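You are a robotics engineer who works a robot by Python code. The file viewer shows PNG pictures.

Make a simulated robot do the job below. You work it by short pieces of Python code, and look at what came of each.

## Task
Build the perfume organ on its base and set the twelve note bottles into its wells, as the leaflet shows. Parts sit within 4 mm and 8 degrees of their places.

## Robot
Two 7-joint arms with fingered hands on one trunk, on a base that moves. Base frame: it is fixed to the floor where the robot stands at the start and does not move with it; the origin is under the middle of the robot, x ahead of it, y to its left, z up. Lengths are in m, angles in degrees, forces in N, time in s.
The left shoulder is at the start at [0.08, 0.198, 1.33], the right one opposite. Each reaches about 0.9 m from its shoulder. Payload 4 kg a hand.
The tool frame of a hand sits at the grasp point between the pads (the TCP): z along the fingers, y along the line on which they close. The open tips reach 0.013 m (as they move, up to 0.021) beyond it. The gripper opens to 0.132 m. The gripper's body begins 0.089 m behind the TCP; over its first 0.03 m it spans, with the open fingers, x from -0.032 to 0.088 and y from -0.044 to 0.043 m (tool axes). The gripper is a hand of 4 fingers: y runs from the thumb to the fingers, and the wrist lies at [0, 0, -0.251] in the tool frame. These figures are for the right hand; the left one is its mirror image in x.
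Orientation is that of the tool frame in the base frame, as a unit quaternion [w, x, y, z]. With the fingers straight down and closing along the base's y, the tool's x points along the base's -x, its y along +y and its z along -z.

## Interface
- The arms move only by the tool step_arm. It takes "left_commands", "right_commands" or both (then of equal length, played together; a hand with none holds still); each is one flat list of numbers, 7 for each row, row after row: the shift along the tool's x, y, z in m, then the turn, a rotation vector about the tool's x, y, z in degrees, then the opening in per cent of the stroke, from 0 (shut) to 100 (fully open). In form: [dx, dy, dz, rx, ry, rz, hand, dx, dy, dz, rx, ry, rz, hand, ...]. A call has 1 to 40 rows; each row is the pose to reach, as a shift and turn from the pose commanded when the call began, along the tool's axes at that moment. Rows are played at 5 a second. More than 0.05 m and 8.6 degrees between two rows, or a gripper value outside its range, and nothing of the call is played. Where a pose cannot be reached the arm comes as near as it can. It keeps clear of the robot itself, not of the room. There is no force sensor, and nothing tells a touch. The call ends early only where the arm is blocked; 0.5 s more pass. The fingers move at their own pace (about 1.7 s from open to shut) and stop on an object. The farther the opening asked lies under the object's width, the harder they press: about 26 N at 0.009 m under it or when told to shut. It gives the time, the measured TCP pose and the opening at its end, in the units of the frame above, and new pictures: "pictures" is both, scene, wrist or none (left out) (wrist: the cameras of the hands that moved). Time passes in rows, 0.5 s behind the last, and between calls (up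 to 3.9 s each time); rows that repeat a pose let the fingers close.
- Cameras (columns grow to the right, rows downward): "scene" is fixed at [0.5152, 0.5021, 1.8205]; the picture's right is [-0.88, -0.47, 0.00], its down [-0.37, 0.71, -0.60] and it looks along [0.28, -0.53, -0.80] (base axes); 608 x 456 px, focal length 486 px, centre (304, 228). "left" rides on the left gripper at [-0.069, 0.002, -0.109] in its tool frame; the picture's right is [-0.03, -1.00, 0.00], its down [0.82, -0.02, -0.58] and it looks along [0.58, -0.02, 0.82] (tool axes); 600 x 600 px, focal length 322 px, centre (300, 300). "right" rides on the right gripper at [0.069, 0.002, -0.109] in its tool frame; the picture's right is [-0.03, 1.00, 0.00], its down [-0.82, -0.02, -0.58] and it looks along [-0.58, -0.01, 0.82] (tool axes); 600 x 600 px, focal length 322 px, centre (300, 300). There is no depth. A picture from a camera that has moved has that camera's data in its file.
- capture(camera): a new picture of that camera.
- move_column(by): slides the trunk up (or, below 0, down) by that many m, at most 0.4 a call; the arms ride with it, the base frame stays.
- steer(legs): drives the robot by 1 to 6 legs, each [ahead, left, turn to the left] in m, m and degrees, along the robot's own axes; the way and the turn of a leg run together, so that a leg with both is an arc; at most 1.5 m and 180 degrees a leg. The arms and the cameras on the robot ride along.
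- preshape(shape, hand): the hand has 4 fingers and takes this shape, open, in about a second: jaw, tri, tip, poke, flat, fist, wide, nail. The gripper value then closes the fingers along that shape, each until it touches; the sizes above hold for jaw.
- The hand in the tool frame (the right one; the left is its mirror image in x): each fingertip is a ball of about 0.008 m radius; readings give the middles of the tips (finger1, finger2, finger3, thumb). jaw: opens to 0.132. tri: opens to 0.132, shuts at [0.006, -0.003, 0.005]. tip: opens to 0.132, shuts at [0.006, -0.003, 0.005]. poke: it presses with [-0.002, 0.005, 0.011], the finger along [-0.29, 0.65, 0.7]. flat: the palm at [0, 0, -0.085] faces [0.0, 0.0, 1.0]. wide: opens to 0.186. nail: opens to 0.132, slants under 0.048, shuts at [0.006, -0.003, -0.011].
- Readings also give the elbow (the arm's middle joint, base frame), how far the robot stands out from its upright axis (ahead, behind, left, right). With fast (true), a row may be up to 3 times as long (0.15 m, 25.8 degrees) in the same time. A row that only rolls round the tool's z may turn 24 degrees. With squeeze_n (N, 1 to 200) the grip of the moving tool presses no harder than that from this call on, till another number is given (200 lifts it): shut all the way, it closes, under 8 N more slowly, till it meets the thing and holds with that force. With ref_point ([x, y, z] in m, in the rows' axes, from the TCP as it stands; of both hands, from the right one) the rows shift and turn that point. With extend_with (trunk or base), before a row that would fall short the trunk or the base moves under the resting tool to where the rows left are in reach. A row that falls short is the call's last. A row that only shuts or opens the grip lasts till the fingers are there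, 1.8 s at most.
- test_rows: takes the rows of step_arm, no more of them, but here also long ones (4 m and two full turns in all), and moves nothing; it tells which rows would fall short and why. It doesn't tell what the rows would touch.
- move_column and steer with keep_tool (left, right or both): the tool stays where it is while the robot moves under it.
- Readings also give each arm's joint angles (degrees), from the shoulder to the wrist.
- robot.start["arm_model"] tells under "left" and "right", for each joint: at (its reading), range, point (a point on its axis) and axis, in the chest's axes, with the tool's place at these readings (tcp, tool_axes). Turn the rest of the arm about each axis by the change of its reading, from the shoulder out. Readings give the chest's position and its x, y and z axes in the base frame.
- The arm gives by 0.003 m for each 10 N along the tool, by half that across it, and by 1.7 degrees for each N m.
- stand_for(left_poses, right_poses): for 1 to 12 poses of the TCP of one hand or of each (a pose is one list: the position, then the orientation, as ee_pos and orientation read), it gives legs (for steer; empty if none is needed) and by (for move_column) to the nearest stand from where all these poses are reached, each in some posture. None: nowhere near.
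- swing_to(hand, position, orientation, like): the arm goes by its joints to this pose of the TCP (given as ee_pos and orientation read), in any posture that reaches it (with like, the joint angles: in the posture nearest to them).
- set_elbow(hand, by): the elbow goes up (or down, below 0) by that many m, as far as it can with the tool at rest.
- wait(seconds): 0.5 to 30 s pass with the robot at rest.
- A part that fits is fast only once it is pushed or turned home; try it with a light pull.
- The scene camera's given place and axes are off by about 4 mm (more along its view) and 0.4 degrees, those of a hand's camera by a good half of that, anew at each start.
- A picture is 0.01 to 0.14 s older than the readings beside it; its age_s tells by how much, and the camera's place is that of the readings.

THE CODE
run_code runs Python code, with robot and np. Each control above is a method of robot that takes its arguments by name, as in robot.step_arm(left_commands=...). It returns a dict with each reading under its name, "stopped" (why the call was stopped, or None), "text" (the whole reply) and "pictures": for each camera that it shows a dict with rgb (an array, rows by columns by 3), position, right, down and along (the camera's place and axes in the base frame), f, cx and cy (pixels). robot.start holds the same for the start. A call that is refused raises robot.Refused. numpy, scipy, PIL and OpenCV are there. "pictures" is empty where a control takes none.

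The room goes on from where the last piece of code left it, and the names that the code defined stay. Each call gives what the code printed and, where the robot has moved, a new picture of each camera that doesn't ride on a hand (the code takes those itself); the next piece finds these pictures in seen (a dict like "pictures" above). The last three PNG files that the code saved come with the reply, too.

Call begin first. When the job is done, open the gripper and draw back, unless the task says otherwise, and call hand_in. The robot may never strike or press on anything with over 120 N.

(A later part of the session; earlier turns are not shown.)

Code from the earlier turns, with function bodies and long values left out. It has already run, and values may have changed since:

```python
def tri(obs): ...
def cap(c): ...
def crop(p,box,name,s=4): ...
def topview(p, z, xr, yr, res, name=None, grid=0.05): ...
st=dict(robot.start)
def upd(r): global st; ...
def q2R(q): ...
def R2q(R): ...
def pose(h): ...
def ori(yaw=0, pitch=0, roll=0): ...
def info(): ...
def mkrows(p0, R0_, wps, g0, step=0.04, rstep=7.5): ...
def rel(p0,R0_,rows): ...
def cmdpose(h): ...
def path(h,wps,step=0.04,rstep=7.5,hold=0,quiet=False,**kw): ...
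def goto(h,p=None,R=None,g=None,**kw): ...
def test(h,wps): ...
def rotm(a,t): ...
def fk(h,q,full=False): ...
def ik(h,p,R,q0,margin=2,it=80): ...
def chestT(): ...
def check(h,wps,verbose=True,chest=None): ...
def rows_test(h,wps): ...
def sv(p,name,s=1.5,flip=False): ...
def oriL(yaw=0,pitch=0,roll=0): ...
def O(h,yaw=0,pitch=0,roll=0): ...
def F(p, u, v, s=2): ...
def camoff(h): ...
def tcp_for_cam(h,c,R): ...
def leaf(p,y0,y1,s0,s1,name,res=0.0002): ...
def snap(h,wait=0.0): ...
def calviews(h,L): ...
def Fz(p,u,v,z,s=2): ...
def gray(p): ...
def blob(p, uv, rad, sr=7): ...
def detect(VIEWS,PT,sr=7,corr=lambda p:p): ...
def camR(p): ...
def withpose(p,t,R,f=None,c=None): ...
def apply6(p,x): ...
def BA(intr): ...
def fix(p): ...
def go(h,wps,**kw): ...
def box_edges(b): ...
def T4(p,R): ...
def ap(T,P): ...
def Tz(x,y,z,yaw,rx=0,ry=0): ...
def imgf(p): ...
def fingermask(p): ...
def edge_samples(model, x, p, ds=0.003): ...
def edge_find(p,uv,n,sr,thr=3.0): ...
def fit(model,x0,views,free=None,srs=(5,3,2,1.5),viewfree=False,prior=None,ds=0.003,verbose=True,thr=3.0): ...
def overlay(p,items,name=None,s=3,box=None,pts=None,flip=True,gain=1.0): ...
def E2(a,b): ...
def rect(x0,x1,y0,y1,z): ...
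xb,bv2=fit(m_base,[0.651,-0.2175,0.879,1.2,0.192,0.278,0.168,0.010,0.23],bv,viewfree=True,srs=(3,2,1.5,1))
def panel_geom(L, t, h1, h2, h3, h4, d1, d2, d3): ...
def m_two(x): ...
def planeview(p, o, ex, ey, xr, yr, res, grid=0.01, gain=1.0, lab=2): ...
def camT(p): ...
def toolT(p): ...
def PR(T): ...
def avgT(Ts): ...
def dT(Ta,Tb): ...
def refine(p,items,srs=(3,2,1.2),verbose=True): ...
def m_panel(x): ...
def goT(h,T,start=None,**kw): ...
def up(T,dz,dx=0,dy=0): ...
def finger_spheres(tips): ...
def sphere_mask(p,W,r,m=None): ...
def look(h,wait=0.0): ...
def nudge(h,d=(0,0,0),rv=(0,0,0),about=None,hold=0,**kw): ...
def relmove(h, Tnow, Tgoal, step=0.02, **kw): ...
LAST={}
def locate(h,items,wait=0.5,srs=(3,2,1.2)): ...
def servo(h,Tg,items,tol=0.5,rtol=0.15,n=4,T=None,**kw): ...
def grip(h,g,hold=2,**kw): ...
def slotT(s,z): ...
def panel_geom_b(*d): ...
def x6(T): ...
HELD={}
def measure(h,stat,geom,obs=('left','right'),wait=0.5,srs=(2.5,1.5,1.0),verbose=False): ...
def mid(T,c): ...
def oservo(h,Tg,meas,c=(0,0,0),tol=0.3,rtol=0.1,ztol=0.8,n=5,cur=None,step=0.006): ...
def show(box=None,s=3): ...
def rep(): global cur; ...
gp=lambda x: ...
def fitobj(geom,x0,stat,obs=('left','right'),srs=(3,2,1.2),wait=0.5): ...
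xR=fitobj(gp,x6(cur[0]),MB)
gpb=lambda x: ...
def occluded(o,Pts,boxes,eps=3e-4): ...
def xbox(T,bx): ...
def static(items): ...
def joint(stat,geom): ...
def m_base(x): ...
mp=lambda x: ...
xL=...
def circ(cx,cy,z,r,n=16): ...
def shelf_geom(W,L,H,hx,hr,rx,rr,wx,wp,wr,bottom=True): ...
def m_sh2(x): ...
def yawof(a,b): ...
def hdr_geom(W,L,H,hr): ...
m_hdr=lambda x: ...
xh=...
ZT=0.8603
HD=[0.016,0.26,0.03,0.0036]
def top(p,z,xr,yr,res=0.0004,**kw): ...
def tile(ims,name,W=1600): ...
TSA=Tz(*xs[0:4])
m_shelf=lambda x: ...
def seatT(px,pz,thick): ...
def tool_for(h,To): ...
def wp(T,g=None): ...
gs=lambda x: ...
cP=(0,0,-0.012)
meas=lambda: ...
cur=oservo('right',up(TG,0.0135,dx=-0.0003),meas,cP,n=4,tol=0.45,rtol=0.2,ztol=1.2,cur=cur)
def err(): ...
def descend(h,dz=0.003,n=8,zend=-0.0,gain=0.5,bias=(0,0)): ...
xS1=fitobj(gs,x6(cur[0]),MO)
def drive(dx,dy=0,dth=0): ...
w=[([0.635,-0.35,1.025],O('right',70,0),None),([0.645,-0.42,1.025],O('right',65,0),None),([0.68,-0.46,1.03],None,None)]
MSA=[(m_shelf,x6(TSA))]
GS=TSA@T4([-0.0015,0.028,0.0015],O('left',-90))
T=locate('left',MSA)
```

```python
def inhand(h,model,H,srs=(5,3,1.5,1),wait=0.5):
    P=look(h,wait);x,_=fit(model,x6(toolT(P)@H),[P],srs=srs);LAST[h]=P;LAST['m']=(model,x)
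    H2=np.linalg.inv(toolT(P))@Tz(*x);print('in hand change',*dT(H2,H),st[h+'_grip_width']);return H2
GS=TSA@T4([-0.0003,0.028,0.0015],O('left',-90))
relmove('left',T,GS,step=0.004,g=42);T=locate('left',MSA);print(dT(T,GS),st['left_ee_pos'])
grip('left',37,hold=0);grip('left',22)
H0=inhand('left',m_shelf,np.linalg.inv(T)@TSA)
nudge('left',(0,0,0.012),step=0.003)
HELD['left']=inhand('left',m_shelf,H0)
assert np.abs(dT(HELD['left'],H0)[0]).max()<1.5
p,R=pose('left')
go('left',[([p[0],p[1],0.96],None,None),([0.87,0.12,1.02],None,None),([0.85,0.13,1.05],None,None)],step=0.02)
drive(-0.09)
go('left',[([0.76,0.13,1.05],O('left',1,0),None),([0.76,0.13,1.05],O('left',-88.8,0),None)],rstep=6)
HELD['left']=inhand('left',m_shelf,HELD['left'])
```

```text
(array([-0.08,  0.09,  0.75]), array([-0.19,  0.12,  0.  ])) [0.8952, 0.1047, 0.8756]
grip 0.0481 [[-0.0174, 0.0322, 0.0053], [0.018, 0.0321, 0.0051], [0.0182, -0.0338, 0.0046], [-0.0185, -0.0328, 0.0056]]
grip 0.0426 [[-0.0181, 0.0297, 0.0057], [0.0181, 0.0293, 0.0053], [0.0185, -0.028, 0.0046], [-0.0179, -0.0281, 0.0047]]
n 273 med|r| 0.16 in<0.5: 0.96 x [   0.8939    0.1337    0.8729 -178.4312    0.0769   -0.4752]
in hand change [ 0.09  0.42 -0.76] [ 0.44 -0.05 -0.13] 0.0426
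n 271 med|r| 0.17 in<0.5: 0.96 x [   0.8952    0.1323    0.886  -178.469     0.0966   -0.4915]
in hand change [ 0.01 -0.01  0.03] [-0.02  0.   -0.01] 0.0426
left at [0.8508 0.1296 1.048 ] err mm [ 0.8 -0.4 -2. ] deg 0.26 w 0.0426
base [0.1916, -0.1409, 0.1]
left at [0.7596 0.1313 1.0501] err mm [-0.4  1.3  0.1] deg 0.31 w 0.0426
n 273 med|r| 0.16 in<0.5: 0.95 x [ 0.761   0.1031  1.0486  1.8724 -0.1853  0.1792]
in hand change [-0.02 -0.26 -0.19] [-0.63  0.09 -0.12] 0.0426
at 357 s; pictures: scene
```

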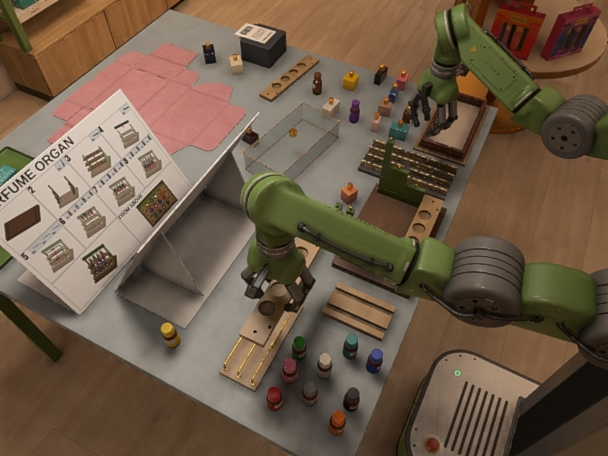

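```python
TG=seatT(0.075,0.0403,0.0131);print(x6(TG))
Tt=tool_for('left',TG);p=Tt[:3,3];R=PR(Tt)[1]
go('left',[([0.70,0.12,1.04],R,None),([0.63,0.08,1.03],None,None),([0.63,p[1],1.03],None,None),([p[0]-0.010,p[1],p[2]+0.035],None,None)],step=0.02)
go('right',[([0.65,-0.44,1.02],O('right',85,0),100)])
MO=[(m_base,xb),(m_panel,xR),(m_panel,xL),(m_shelf,xS1)]
meas=lambda:measure('left',MO,gs,srs=(3,2,1.2))
rep()
cur=oservo('left',up(TG,0.015,dx=-0.003),meas,cP,n=1,tol=0.8,rtol=0.3,ztol=1.2,cur=cur)
cur=oservo('left',up(TG,0.0125,dx=-0.0003),meas,cP,n=3,tol=0.5,rtol=0.2,ztol=1.2,cur=cur)
show(None,2);info()
```

```text
pin span 0.2294776011966464
[ 0.6435 -0.2178  0.9527  1.1013  0.      0.    ]
left at [ 0.6314 -0.1896  0.9888] err mm [-1.6  0.2 -0.3] deg 0.28 w 0.0426
right at [ 0.6511 -0.441   1.0194] err mm [ 1.1 -1.  -0.6] deg 0.33 w 0.1005
[-12.23   1.18  35.73] [-0.17 -0.19 -0.27] slip [-0.09 -0.07 -0.01] [ 0.12  0.   -0.04] tool [ 0.6308 -0.1887  0.9897]
   0 [-9.23  1.18 20.73] [-0.17 -0.19 -0.27] slip [-0.09 -0.07 -0.01] [ 0.12  0.   -0.04]
   1 [-0.29 -0.6   0.35] [-0.17 -0.22 -0.22] slip [ 0.01 -0.01  0.01] [ 0.03 -0.   -0.01]
   0 [-2.99 -0.6   2.85] [-0.17 -0.22 -0.22] slip [ 0.01 -0.01  0.01] [ 0.03 -0.   -0.01]
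   1 [-0.11 -0.25 -0.21] [ 0.32 -0.01  0.29] slip [-0.02 -0.   -0.02] [ 0.05  0.01 -0.01]
   2 [ 0.04  0.33 -0.06] [-0.22  0.25  0.29] slip [-0.02 -0.01 -0.02] [-0.02  0.01 -0.  ]
   3 [ 0.32  0.03 -0.03] [ 0.1  -0.03 -0.24] slip [0.01 0.01 0.  ] [-0.07 -0.03  0.01]
left [ 0.6432 -0.1909  0.9673] z [ 0.0028  0.0057 -1.    ] y [-0.9999 -0.0113 -0.0029] w 0.0426 q [-34.0, -4.9, 57.9, 50.4, 132.6, 129.9, -12.5] elb [0.3891, -0.0209, 1.1842]
right [ 0.651  -0.4409  1.0191] z [ 0.0058  0.0026 -1.    ] y [-0.9963  0.0862 -0.0055] w 0.132 q [15.3, -23.0, 77.0, 56.6, 124.3, 142.5, -66.0] elb [0.3577, -0.3642, 1.1974]
base [0.1916, -0.1409, 0.1] chest [0.1936, -0.1414, 1.4217] t 369.5 [0.545, 0.275, 0.291, 0.396]
at 370 s; pictures: scene, a.png
```

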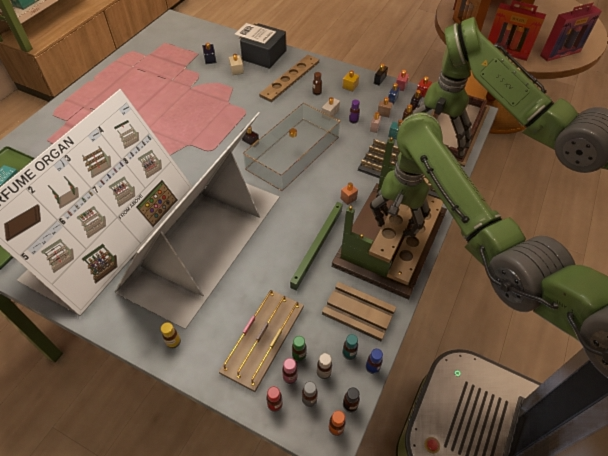

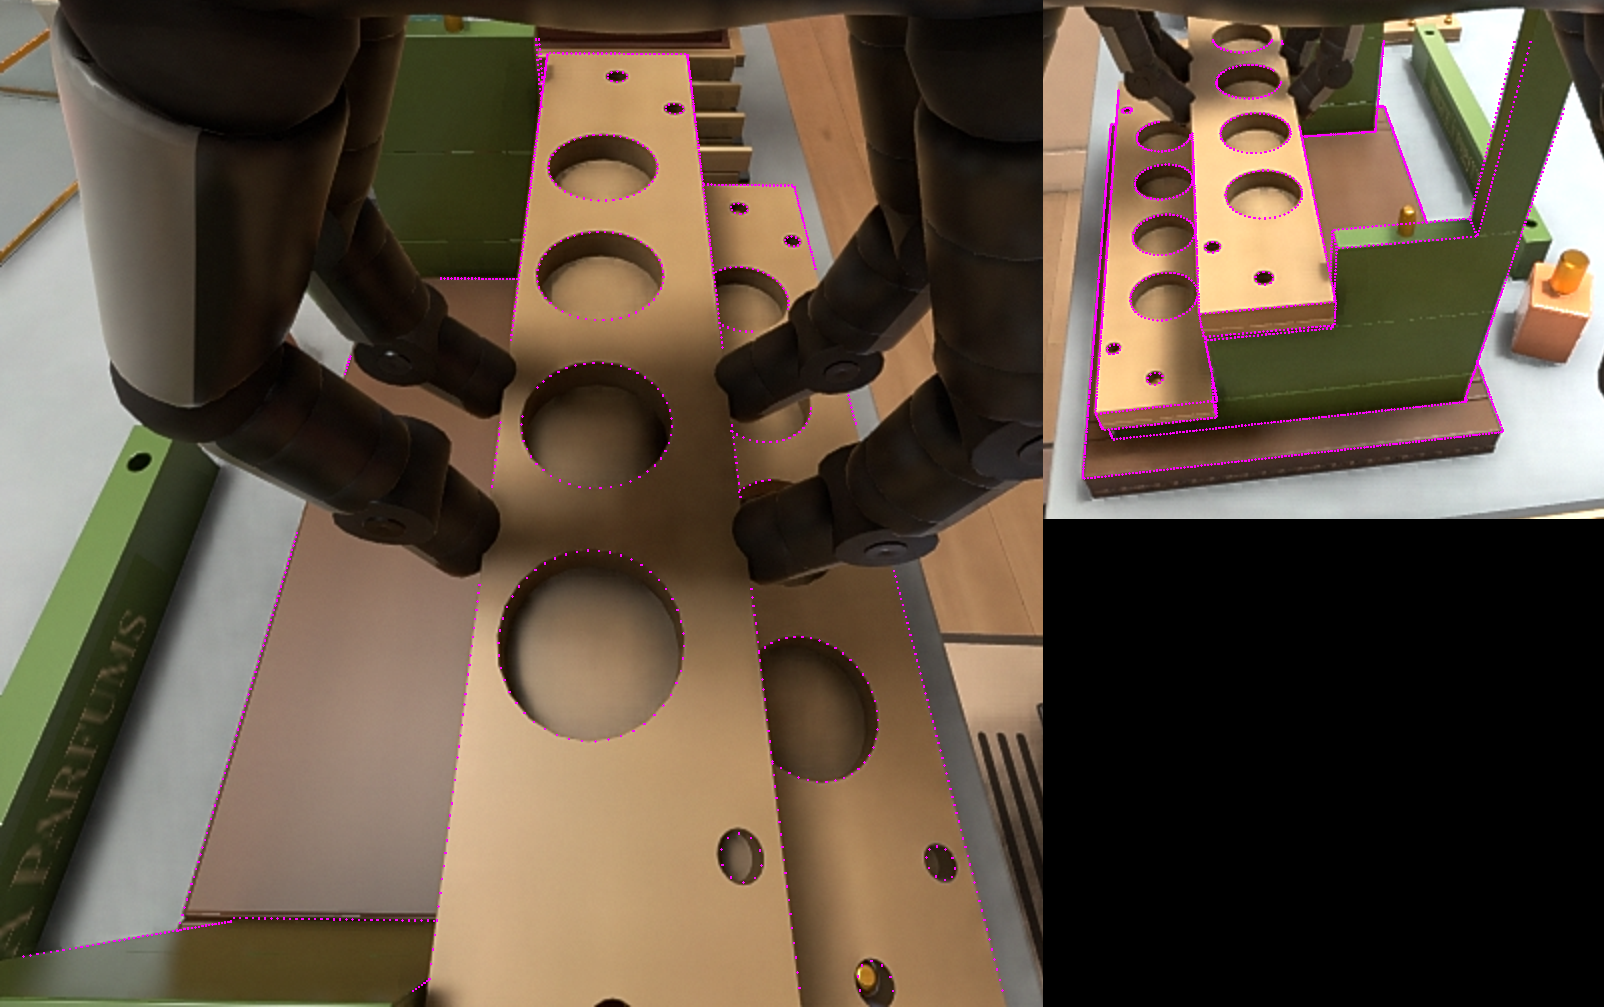

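```python
ok=descend('left',bias=(0,0.2));print(ok)
show({'right':(200,170,400,360),'left':(180,0,420,150)},4)
```

```text
[-0.15 -0.    9.51] [ 0.14 -0.08 -0.22] slip [0.   0.01 0.02] [ 0.1  -0.02 -0.  ] tool [ 0.6429 -0.19    0.9636]
[-0.    0.58  6.48] [ 0.1  -0.03 -0.16] slip [ 0.02 -0.05 -0.  ] [-0.1   0.03 -0.03] tool [ 0.643  -0.1894  0.9606]
[0.71 0.03 3.49] [0.17 0.14 0.2 ] slip [-0.04  0.03 -0.05] [-0.08  0.03  0.07] tool [ 0.6436 -0.19    0.9576]
[0.31 0.11 0.16] [-0.07  0.08  0.33] slip [-0.01 -0.03 -0.09] [ 0.05  0.19 -0.07] tool [ 0.6431 -0.1898  0.9541]
True
at 376 s; pictures: scene, a.png
```

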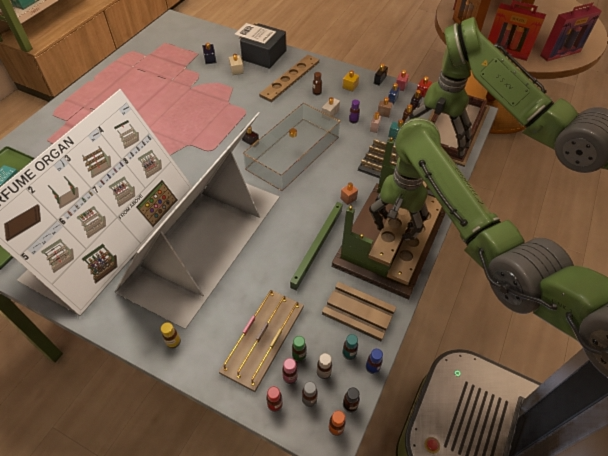

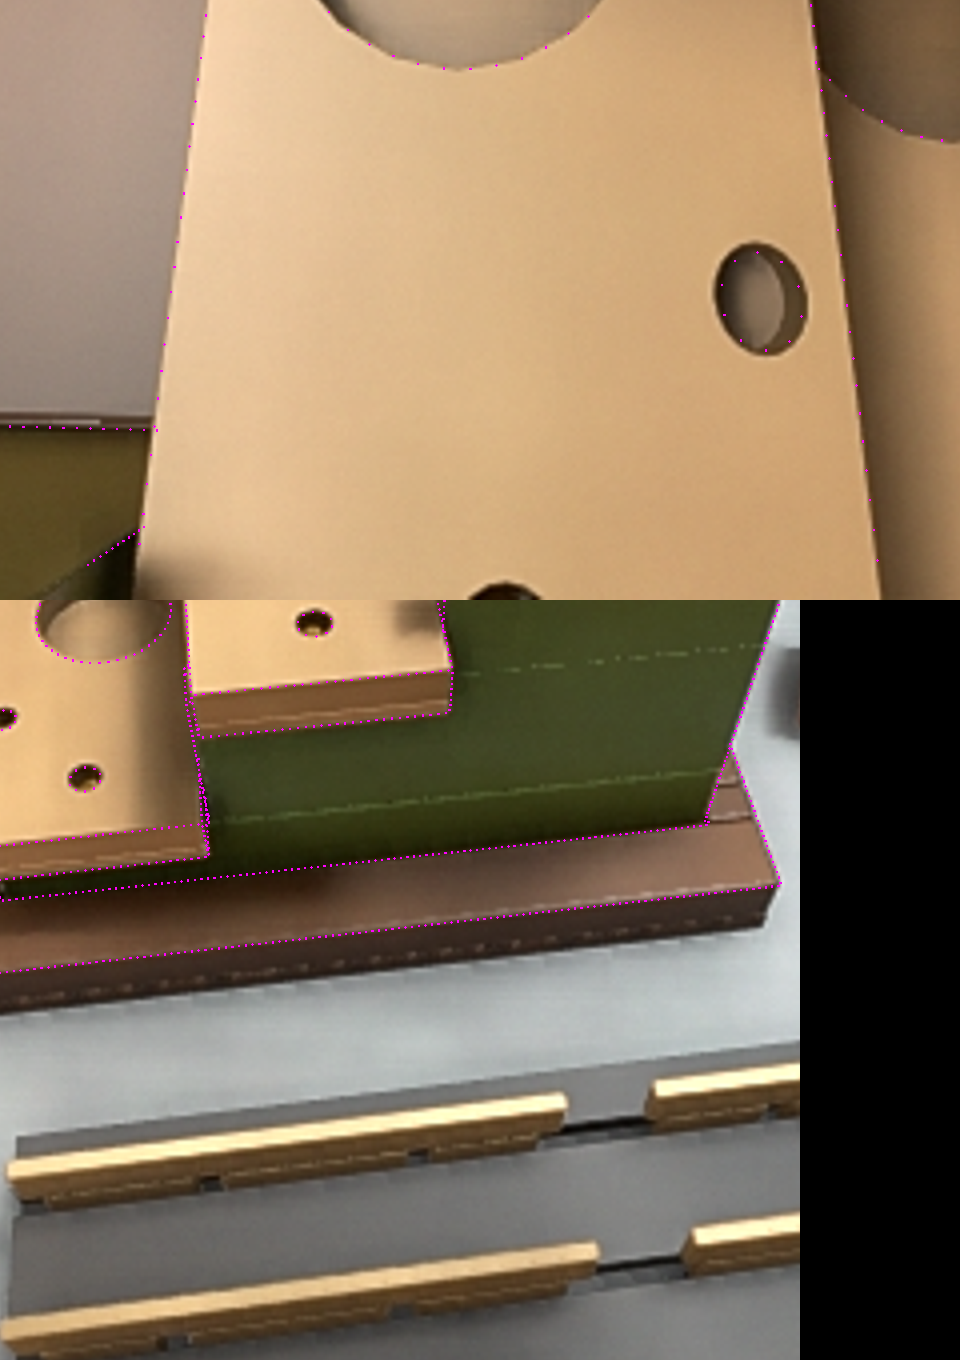

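```python
nudge('left',(0,0,-0.0015),step=0.001);rep()
nudge('left',(0,0,0.001),step=0.001)
grip('left',36,hold=1);grip('left',46,hold=2)
nudge('left',(-0.003,0,0.02),step=0.007);nudge('left',(-0.005,0,0.05),step=0.02)
xS2=fitobj(gs,x6(cur[0]),MO);print(dT(Tz(*xS2),TG))
MO=MO+[(m_shelf,xS2)]
w=[([0.63,-0.05,1.05],O('left',-45,0),None),([0.70,0.06,1.1],O('left',0,5),None),([0.74,0.06,1.27],O('left',0,40),None)]
print(rows_test('left',w));go('left',w)
w=[([0.74,-0.45,1.05],O('right',40,0),None),([0.76,-0.42,1.13],O('right',0,10),None)]
print(rows_test('right',w));go('right',w)
info()
```

```text
[ 0.24 -0.09  0.08] [-0.08  0.07  0.34] slip [-0.02 -0.03 -0.09] [-0.03 -0.01 -0.  ] tool [ 0.643  -0.1901  0.954 ]
grip 0.0481 [[-0.0179, 0.0322, 0.005], [0.0181, 0.0305, 0.0061], [0.018, -0.0312, 0.0053], [-0.0182, -0.0313, 0.0048]]
grip 0.0608 [[-0.0182, 0.0397, 0.0047], [0.0185, 0.0376, 0.005], [0.0176, -0.0387, 0.0056], [-0.0176, -0.0385, 0.0043]]
n 1848 med|r| 0.18 in<0.5: 0.88 x [ 0.6436 -0.2177  0.9528  1.394  -0.0713  0.135 ]
(array([0.08, 0.14, 0.12]), array([-0.07,  0.13,  0.29]))
every row is in reach
left at [0.741  0.0617 1.2686] err mm [ 1.   1.7 -1.4] deg 0.17 w 0.0608
every row is in reach
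right at [ 0.7599 -0.4211  1.1304] err mm [-0.1 -1.1  0.4] deg 0.33 w 0.132
left [0.7415 0.0619 1.2711] z [ 0.6411 -0.0044 -0.7674] y [-0.0032 -1.      0.0031] w 0.0608 q [0.9, -16.0, 77.5, 87.2, 127.2, 139.9, 35.6] elb [0.3865, 0.0598, 1.2244]
right [ 0.7599 -0.4211  1.1304] z [ 0.1694 -0.004  -0.9855] y [ 0.0003  1.     -0.004 ] w 0.132 q [10.6, 2.7, 66.6, 54.4, 118.9, 151.3, 17.4] elb [0.4472, -0.3721, 1.2401]
base [0.1916, -0.1409, 0.1] chest [0.1929, -0.1409, 1.4328] t 390.2 [0.598, 0.275, 0.275, 0.366]
at 390 s; pictures: scene
```

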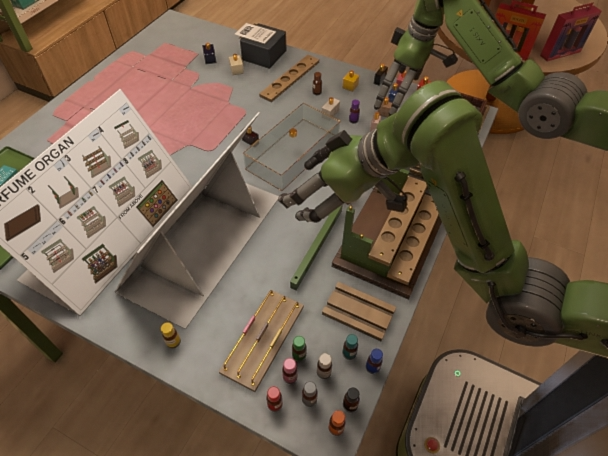

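```python
r=upd(robot.steer(legs=[[0,-0.26,0],[0.25,0,0]]));upd(robot.wait(seconds=1.5))
P=look('right');sv(P,'a.png',2,True);info();PC=[P]
```

```text
left [ 0.9924 -0.1998  1.2719] z [ 0.6411 -0.0044 -0.7674] y [-0.0032 -1.      0.0031] w 0.0608 q [0.9, -16.0, 77.5, 87.2, 127.2, 139.9, 35.6] elb [0.6387, -0.1994, 1.2221]
right [ 1.0097 -0.6797  1.1306] z [ 0.1694 -0.0042 -0.9855] y [ 0.0023  1.     -0.0038] w 0.132 q [10.6, 2.9, 66.5, 54.4, 118.9, 151.3, 17.5] elb [0.6964, -0.6298, 1.2407]
base [0.4404, -0.3994, 0.1] chest [0.4437, -0.3995, 1.433] t 396.0 [0.598, 0.275, 0.275, 0.365]
at 396 s; pictures: scene, a.png
```

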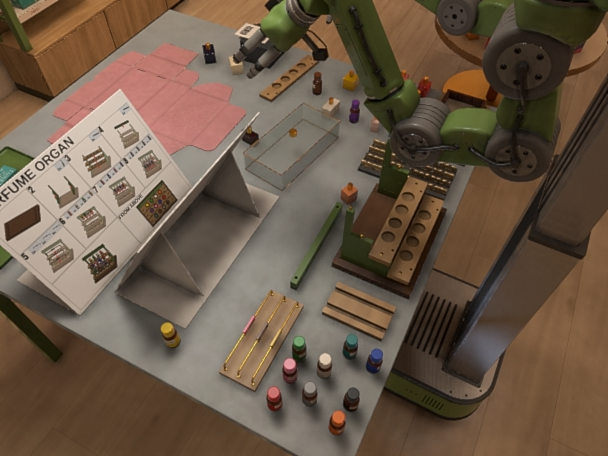

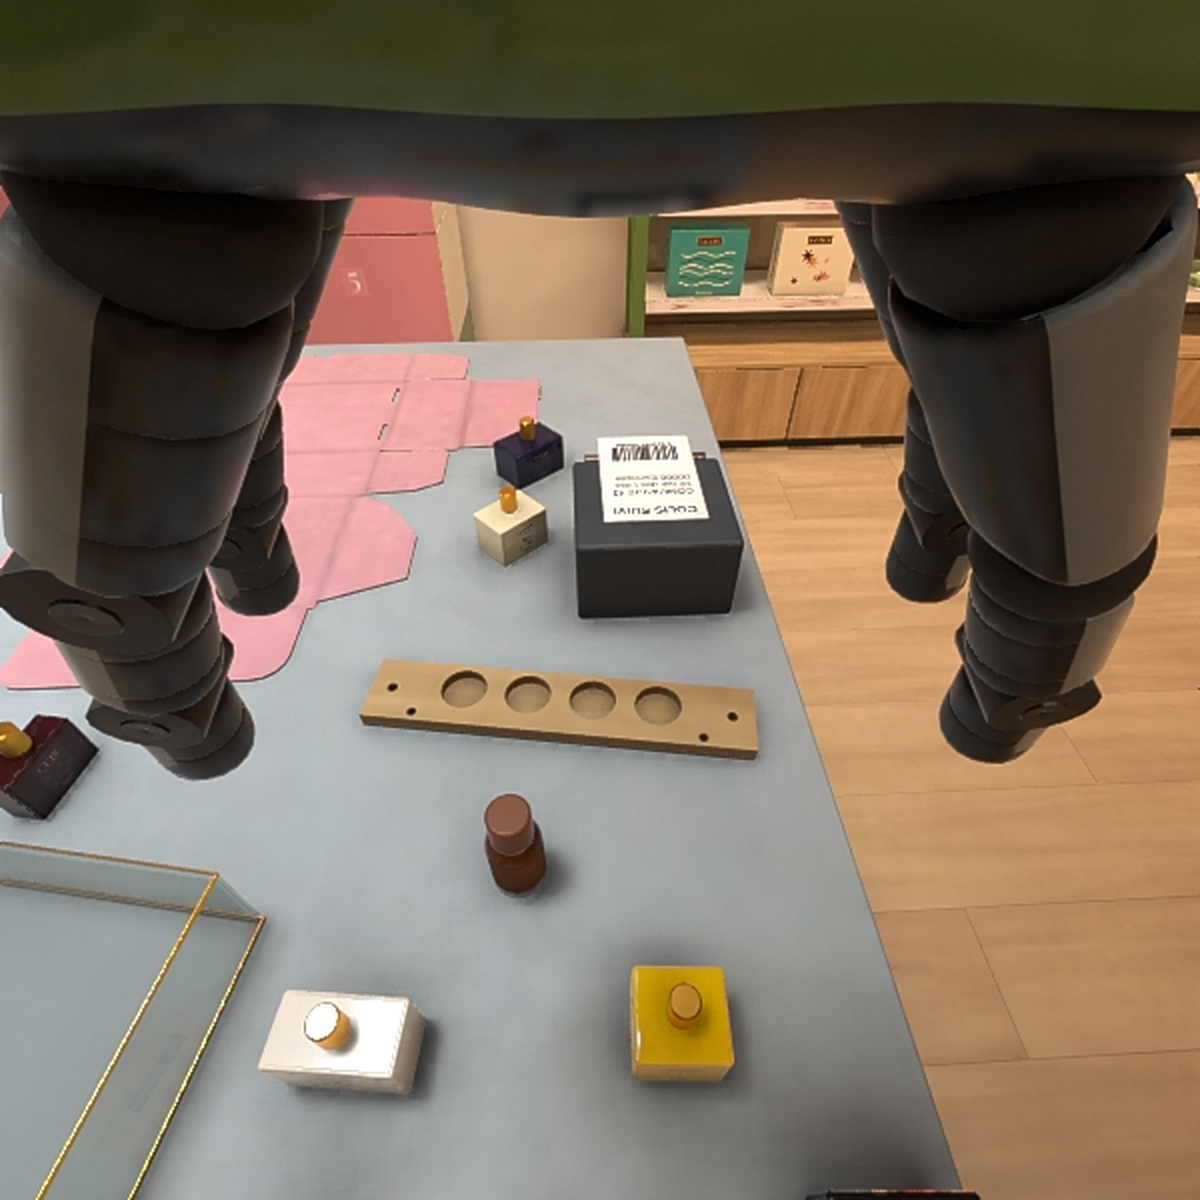

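```python
a=Fz(P,392,687,0.8727);b=Fz(P,733,716,0.8727);print(a,b,np.linalg.norm(a-b))
c=(a+b)/2
x,_=fit(m_shelf,[c[0],c[1],0.8727,yawof(a,b),0,0],[P],free=[0,1,3]);TSC=Tz(*x)
print('bottle',Fz(P,508,817,0.93),'box',Fz(P,581,617,ZT))
drive(0.115)
MSC=[(m_shelf,x6(TSC))]
GS=TSC@T4([0,-0.02,0.0015],O('right',90))
w=[([1.14,-0.68,1.06],O('right',30,0),46),wp(up(GS,0.1))]
print(rows_test('right',w+[wp(GS)]))
go('right',w)
P=look('right',0.5);x,_=fit(m_shelf,x6(TSC),[P],free=[0,1,3],srs=(6,3,1.5,1));TSC=Tz(*x);MSC=[(m_shelf,x6(TSC))]
GS=TSC@T4([0,-0.02,0.0015],O('right',90))
overlay(P,MSC,'a.png',s=2);info()
```

```text
[ 1.1962 -0.5413  0.8727] [ 1.1662 -0.7709  0.8727] 0.23150601158268133
n 435 med|r| 0.18 in<0.5: 0.97 x [ 1.1805 -0.6563  0.8727 -7.5433  0.      0.    ]
bottle [ 1.071 -0.636  0.93 ] box [ 1.2705 -0.671   0.8603]
base [0.5556, -0.402, 0.3]
every row is in reach
right at [ 1.1773 -0.6743  0.9772] err mm [-0.6  1.8  3. ] deg 0.36 w 0.0603
n 308 med|r| 0.20 in<0.5: 0.94 x [ 1.1787 -0.657   0.8727 -7.5458  0.      0.    ]
left [ 1.1082 -0.201   1.2705] z [ 0.6411 -0.0077 -0.7674] y [-0.0077 -1.      0.0036] w 0.0608 q [0.9, -16.1, 77.6, 87.3, 127.1, 140.0, 35.6] elb [0.7555, -0.1989, 1.2224]
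right [ 1.1774 -0.6744  0.9771] z [ 0.0015  0.0013 -1.    ] y [-0.9913  0.1313 -0.0013] w 0.0603 q [8.3, 24.8, 38.8, 31.5, 141.2, 116.6, -39.9] elb [0.8697, -0.6302, 1.2418]
base [0.5556, -0.402, 0.3] chest [0.5601, -0.3996, 1.4334] t 402.8 [0.694, 0.275, 0.275, 0.371]
at 403 s; pictures: scene, a.png
```

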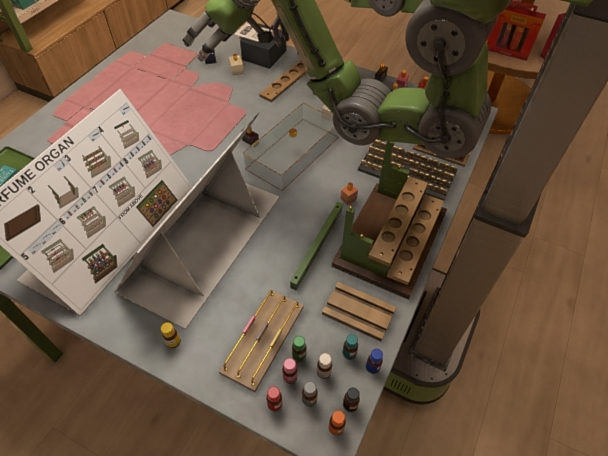

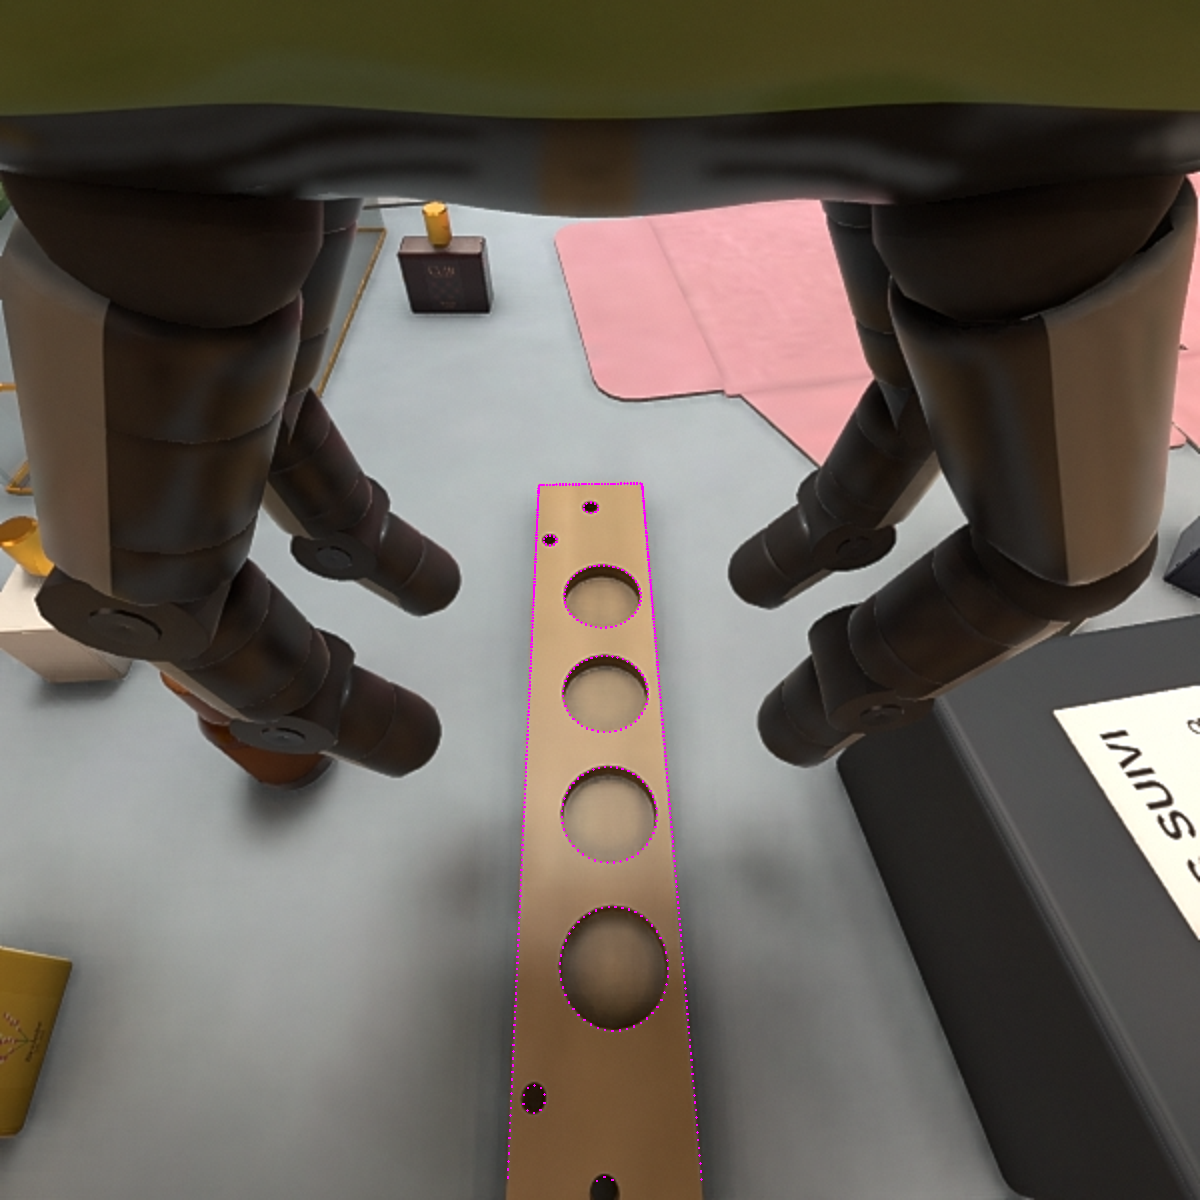

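```python
T=toolT(P)
relmove('right',T,up(GS,0.045));T=locate('right',MSC);print(dT(T,up(GS,0.045)))
relmove('right',T,up(GS,0.014),step=0.008);T=locate('right',MSC);e,er=dT(T,up(GS,0.014));print(e,er)
assert np.abs(e[:2]).max()<3
relmove('right',T,GS,step=0.004,g=42);T=locate('right',MSC);print(dT(T,GS),st['right_ee_pos'])
grip('right',37,hold=0);grip('right',22)
H0=inhand('right',m_shelf,np.linalg.inv(T)@TSC)
nudge('right',(0,0,0.012),step=0.003)
HELD['right']=inhand('right',m_shelf,H0)
assert np.abs(dT(HELD['right'],H0)[0]).max()<1.5
p,R=pose('right')
go('right',[([p[0],p[1],0.98],None,None),([p[0],-0.62,1.12],O('right',91),None)],step=0.02)
overlay(look('right',0.5),[],'a.png',s=1);info()
```

```text
(array([0.69, 0.18, 0.21]), array([-0.22,  0.03,  0.08]))
[-0.12  0.03  0.35] [-0.17 -0.08  0.05]
(array([0.82, 0.27, 0.07]), array([0.27, 0.29, 0.07])) [1.1772, -0.6782, 0.8744]
grip 0.049 [[0.0179, 0.0328, 0.0052], [-0.0175, 0.0314, 0.0055], [-0.018, -0.0322, 0.0045], [0.0177, -0.0325, 0.004]]
grip 0.0412 [[0.0172, 0.0289, 0.0054], [-0.0181, 0.0288, 0.0044], [-0.0178, -0.0273, 0.0045], [0.0194, -0.0279, 0.0043]]
n 265 med|r| 0.17 in<0.5: 0.97 x [ 1.178  -0.657   0.8735 -7.8432  0.0181  0.2336]
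in hand change [ 0.03  0.42 -0.5 ] [-0.16  0.02  0.31] 0.0412
n 267 med|r| 0.17 in<0.5: 0.97 x [ 1.1784 -0.6561  0.8844 -7.8819 -0.0682  0.0176]
in hand change [ 0.02 -0.01  0.  ] [-0.01 -0.    0.02] 0.0412
right at [ 1.1762 -0.6221  1.1223] err mm [-0.2 -2.1  2.3] deg 0.22 w 0.0412
left [ 1.1082 -0.2008  1.2705] z [ 0.6411 -0.0077 -0.7674] y [-0.0077 -1.      0.0036] w 0.0608 q [0.9, -16.1, 77.6, 87.3, 127.1, 140.0, 35.6] elb [0.7555, -0.1989, 1.2224]
right [ 1.1761 -0.6223  1.1221] z [ 0.0028  0.     -1.    ] y [-0.9999 -0.0113 -0.0028] w 0.0412 q [2.6, 23.7, 63.3, 22.7, 125.6, 140.7, -57.8] elb [0.8749, -0.6067, 1.3034]
base [0.5556, -0.402, 0.3] chest [0.5608, -0.4, 1.4321] t 416.0 [0.687, 0.275, 0.275, 0.317]
at 416 s; pictures: scene, a.png
```

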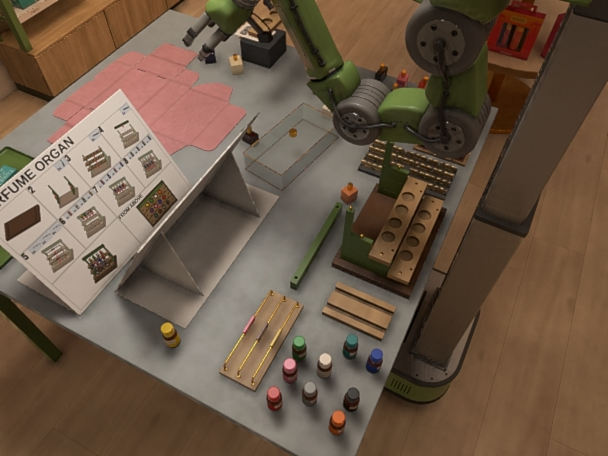

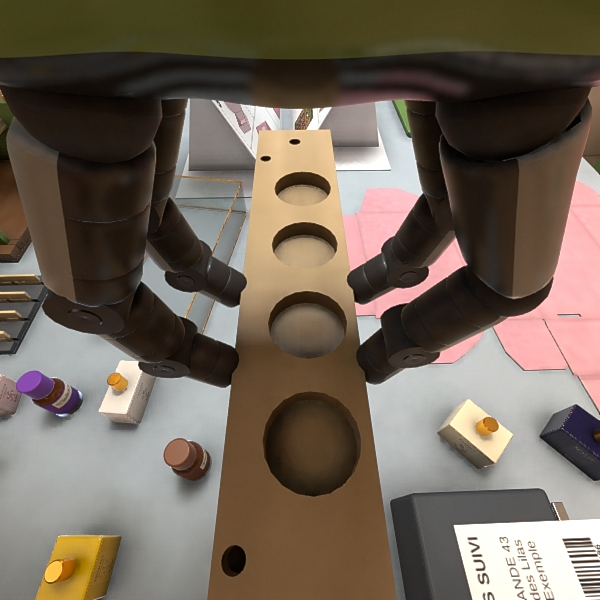

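```python
PC.append(look('right'))
r=upd(robot.steer(legs=[[-0.365,0,0],[0,0.26,-0.3]]));upd(robot.wait(seconds=1.5));info()
HELD['right']=inhand('right',m_shelf,HELD['right'])
TG=seatT(0.125,0.0805,0.013);print(x6(TG))
Tt=tool_for('right',TG);p=Tt[:3,3];R=PR(Tt)[1]
w=[([0.79,p[1],1.12],R,None),([p[0]-0.018,p[1],1.11],None,None),([p[0]-0.018,p[1],p[2]+0.035],None,None)]
print(rows_test('right',w))
go('right',w,step=0.02)
w=[([0.72,0.06,1.12],O('left',-20,10),100),([0.69,0.03,1.07],O('left',-85,0),None),([0.68,0.0,1.05],O('left',-85,0),None)]
print(rows_test('left',w));go('left',w)
meas=lambda:measure('right',MO,gs,srs=(3,2,1.2))
rep();show(None,2)
```

```text
left [0.7451 0.0571 1.27  ] z [ 0.6396 -0.0109 -0.7686] y [-0.0121 -0.9999  0.0041] w 0.0608 q [0.9, -16.0, 77.6, 87.2, 127.2, 140.0, 35.6] elb [0.394, 0.0574, 1.2223]
right [ 0.8104 -0.3662  1.1213] z [ 0.0042  0.0014 -1.    ] y [-1.     -0.0085 -0.0042] w 0.0412 q [2.6, 23.6, 63.3, 22.7, 125.6, 140.7, -57.8] elb [0.5078, -0.3478, 1.3084]
base [0.1879, -0.1366, -0.3] chest [0.1953, -0.1396, 1.4335] t 422.0 [0.687, 0.275, 0.275, 0.316]
n 265 med|r| 0.17 in<0.5: 0.95 x [ 0.8084 -0.3455  1.1195 -0.0016 -0.2368 -0.3735]
in hand change [ 0.09 -0.04 -0.05] [0.04 0.05 0.05] 0.0412
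pin span 0.22916760498796812
[ 0.6935 -0.2167  0.9928  1.1137  0.      0.    ]
every row is in reach
right at [ 0.6771 -0.2346  1.0318] err mm [-0.1  1.5  3. ] deg 0.47 w 0.041
every row is in reach
left at [ 0.679  -0.0006  1.0536] err mm [-1.  -0.6  3.6] deg 0.26 w 0.1321
[-17.73   2.5   37.47] [ 0.25  0.17 -0.24] slip [ 0.07 -0.09 -0.  ] [-0.01 -0.04  0.03] tool [ 0.6773 -0.2336  1.0312]
at 431 s; pictures: scene, a.png
```

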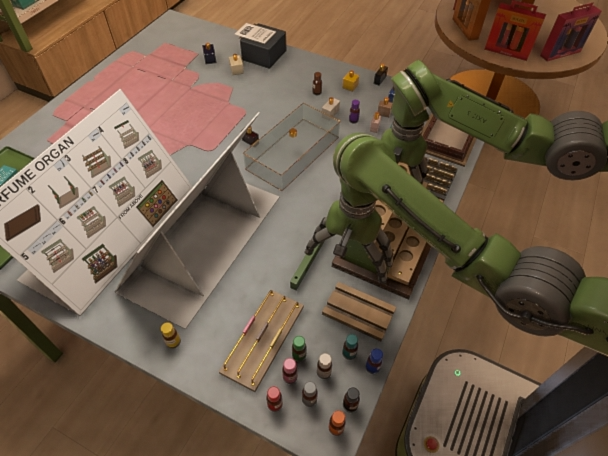

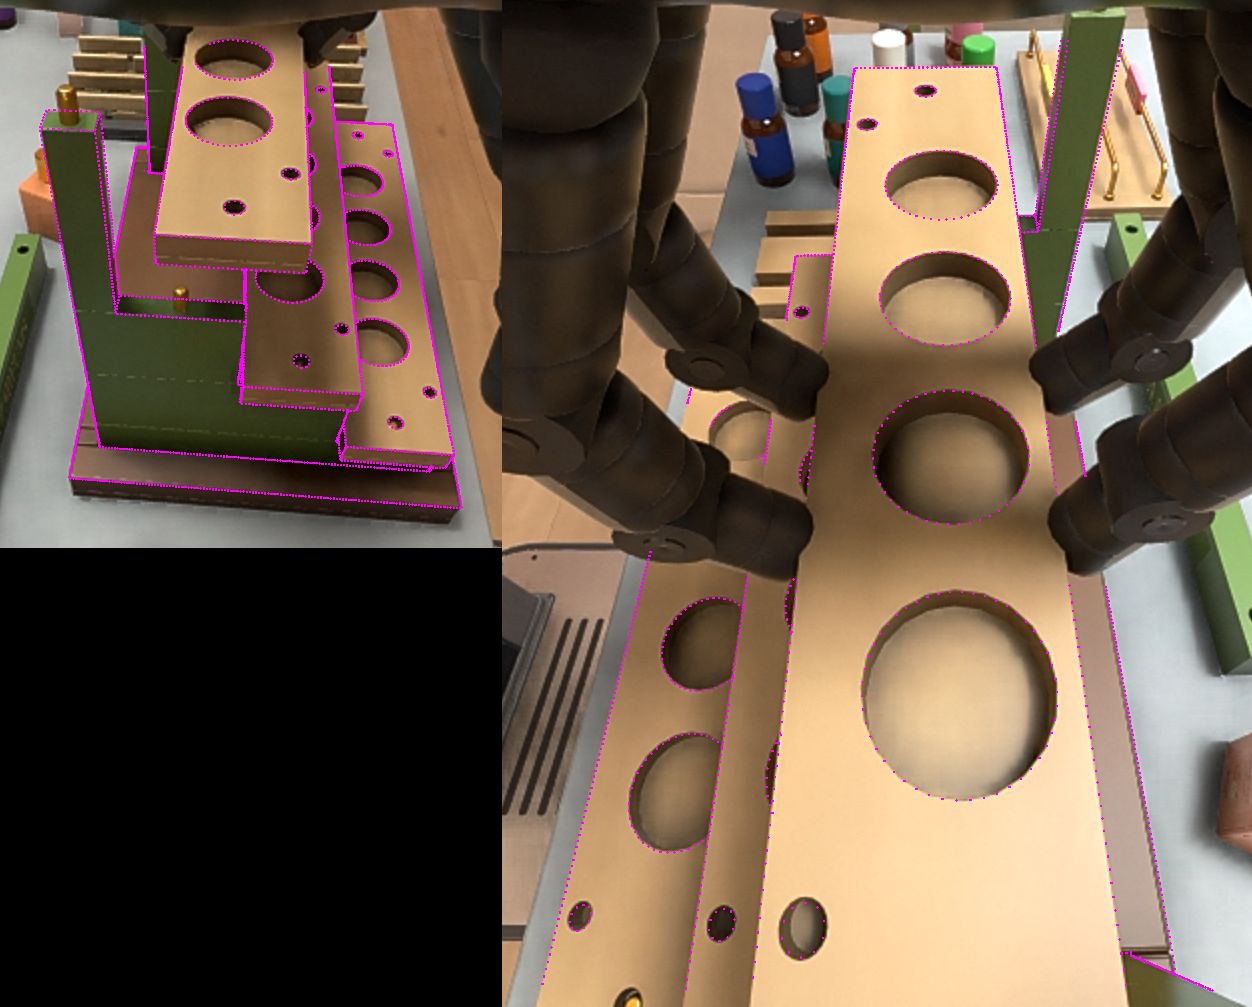

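```python
TG=Tz(0.6935,-0.2165,0.9928,1.2)
cur=oservo('right',up(TG,0.016,dx=-0.004),meas,cP,n=1,tol=0.8,rtol=0.3,ztol=1.2,cur=cur)
cur=oservo('right',up(TG,0.0125,dx=-0.0003),meas,cP,n=3,tol=0.5,rtol=0.2,ztol=1.2,cur=cur)
ok=descend('right');print(ok)
show({'left':(200,200,420,440),'right':(180,0,420,150)},3)
```

```text
0 [-13.7    2.32  21.45] [ 0.25  0.17 -0.33] slip [ 0.07 -0.09 -0.  ] [-0.01 -0.04  0.03]
   1 [-0.11 -0.44  0.51] [-0.11 -0.13  0.14] slip [-0.01  0.    0.01] [-0.05  0.01  0.  ]
   0 [-3.81 -0.44  4.01] [-0.11 -0.13  0.14] slip [-0.01  0.    0.01] [-0.05  0.01  0.  ]
   1 [ 0.15  0.41 -0.45] [-0.17 -0.15  0.11] slip [ 0.02 -0.04 -0.1 ] [ 0.01  0.06 -0.01]
[0.16 0.14 8.56] [-0.15 -0.12  0.09] slip [-0.01  0.02  0.08] [-0.03 -0.05  0.03] tool [ 0.6953 -0.2357  1.0024]
[0.72 0.11 5.44] [-0.1  -0.02 -0.12] slip [ 0.01 -0.18 -0.15] [ 0.02 -0.09 -0.13] tool [ 0.6955 -0.2357  0.9992]
[ 0.27 -0.01  2.45] [-0.19  0.1  -0.34] slip [ 0.02 -0.07  0.01] [-0.1   0.02  0.11] tool [ 0.695  -0.2358  0.9962]
[-0.68  0.16 -0.05] [ 0.01 -0.05 -0.08] slip [-0.02 -0.02 -0.17] [ 0.07 -0.17  0.12] tool [ 0.6941 -0.2357  0.9935]
True
at 440 s; pictures: scene, a.png
```

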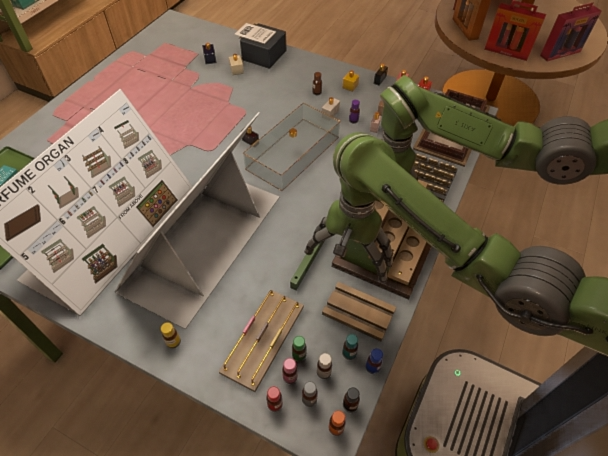

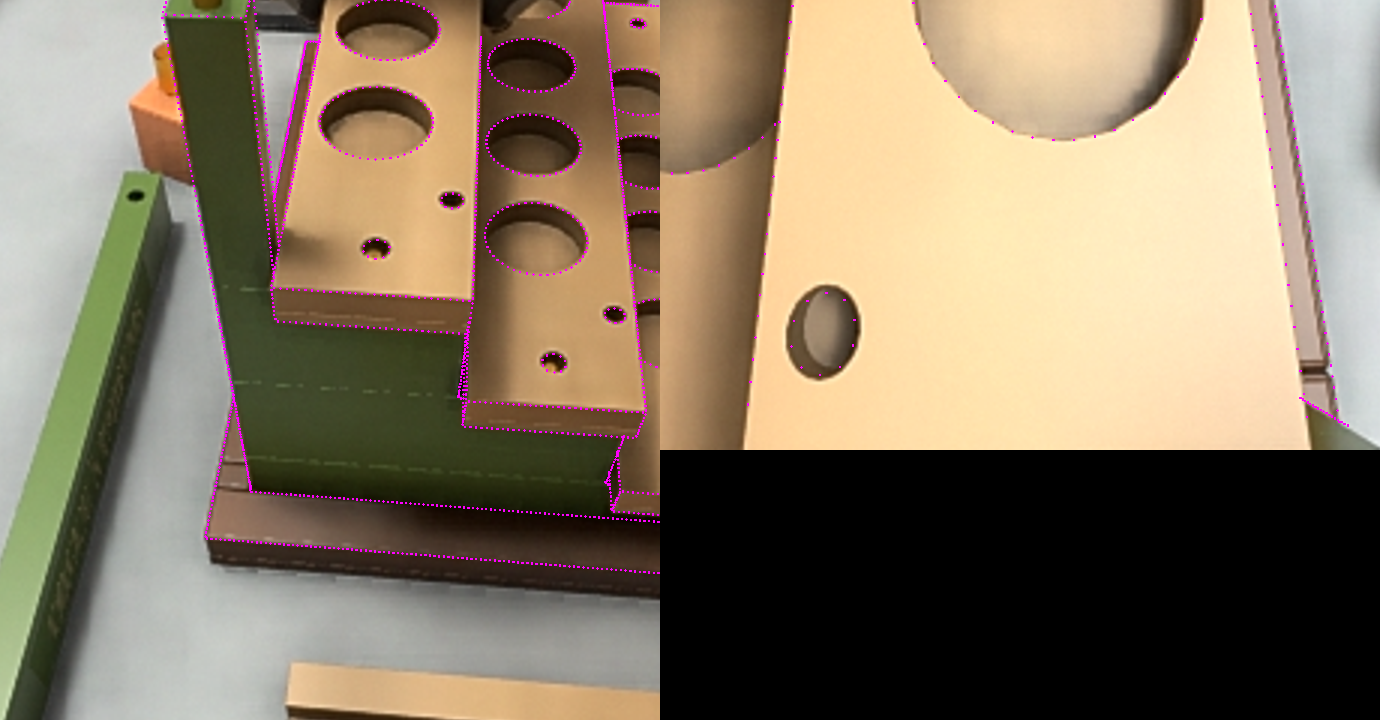

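```python
nudge('right',(0.0004,0,-0.0012),step=0.001);rep()
nudge('right',(0,0,0.001),step=0.001)
grip('right',36,hold=1);grip('right',46,hold=2)
nudge('right',(0,0,0.02),step=0.007);nudge('right',(0.0,0,0.05),step=0.02)
xS3=fitobj(gs,x6(cur[0]),MO);print(dT(Tz(*xS3),TG))
MO=MO+[(m_shelf,xS3)]
go('left',[([0.70,0.06,1.07],None,None),([0.72,0.12,1.09],None,None)])
go('right',[([0.74,-0.22,1.08],None,20),([0.79,-0.2,1.07],None,None)])
drive(0.04)
TH=Tz(*xh[:4]);m_h=lambda x:(Tz(*x[:6]),)+hdr_geom(*HD)
MH=[(m_h,x6(TH))]
GH=TH@T4([0.0005,-0.035,-0.004],O('right',90))
w=[([0.805,-0.16,1.06],None,None),wp(up(GH,0.10,dx=0.004))]
print(rows_test('right',w+[wp(GH)]));go('right',w)
T=servo('right',up(GH,0.07,dx=0.002),MH+MO,n=1,tol=1,rtol=0.4)
overlay(LAST['right'],MH,'a.png',s=2);info()
```

```text
[-0.62  0.23 -0.12] [ 0.05 -0.25 -0.08] slip [ 0.02  0.05 -0.12] [ 0.17 -0.02 -0.01] tool [ 0.6942 -0.2356  0.9933]
grip 0.047 [[0.018, 0.0319, 0.0051], [-0.0176, 0.0314, 0.0045], [-0.0178, -0.0311, 0.0051], [0.0195, -0.0311, 0.0051]]
grip 0.0611 [[0.0182, 0.0382, 0.0045], [-0.0185, 0.0391, 0.0051], [-0.0176, -0.0392, 0.0046], [0.0192, -0.0386, 0.0055]]
n 2019 med|r| 0.20 in<0.5: 0.88 x [ 0.6929 -0.2163  0.9928  1.1792 -0.0072 -0.0075]
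(array([-0.57,  0.18, -0.01]), array([-0.01, -0.01, -0.02]))
left at [0.7202 0.12   1.0891] err mm [ 0.2  0.  -0.9] deg 0.00 w 0.1321
right at [ 0.7903 -0.1988  1.0734] err mm [0.3 1.2 3.4] deg 0.11 w 0.0257
base [0.2322, -0.1428, -0.1]
every row is in reach
right at [ 0.8038 -0.1441  0.9864] err mm [0.2 0.3 0.6] deg 0.37 w 0.0261
servo 0 [ 0.26 -0.75  4.3 ] [-0.23 -0.32  0.25]
left [0.7604 0.1206 1.0885] z [ 0.0042  0.0016 -1.    ] y [-0.9961 -0.0876 -0.0043] w 0.1321 q [8.4, -7.4, 86.1, 32.5, 123.2, 143.6, -59.7] elb [0.4594, 0.0749, 1.2658]
right [ 0.8008 -0.1466  0.959 ] z [ 0.0043 -0.0042 -1.    ] y [-0.9991 -0.041  -0.0042] w 0.0261 q [-21.9, 19.4, 37.4, 40.4, 139.0, 119.5, -21.5] elb [0.509, -0.2591, 1.2088]
base [0.2322, -0.1428, -0.1] chest [0.2356, -0.1393, 1.4302] t 456.5 [0.633, 0.275, 0.359, 0.285]
at 456 s; pictures: scene, a.png
```

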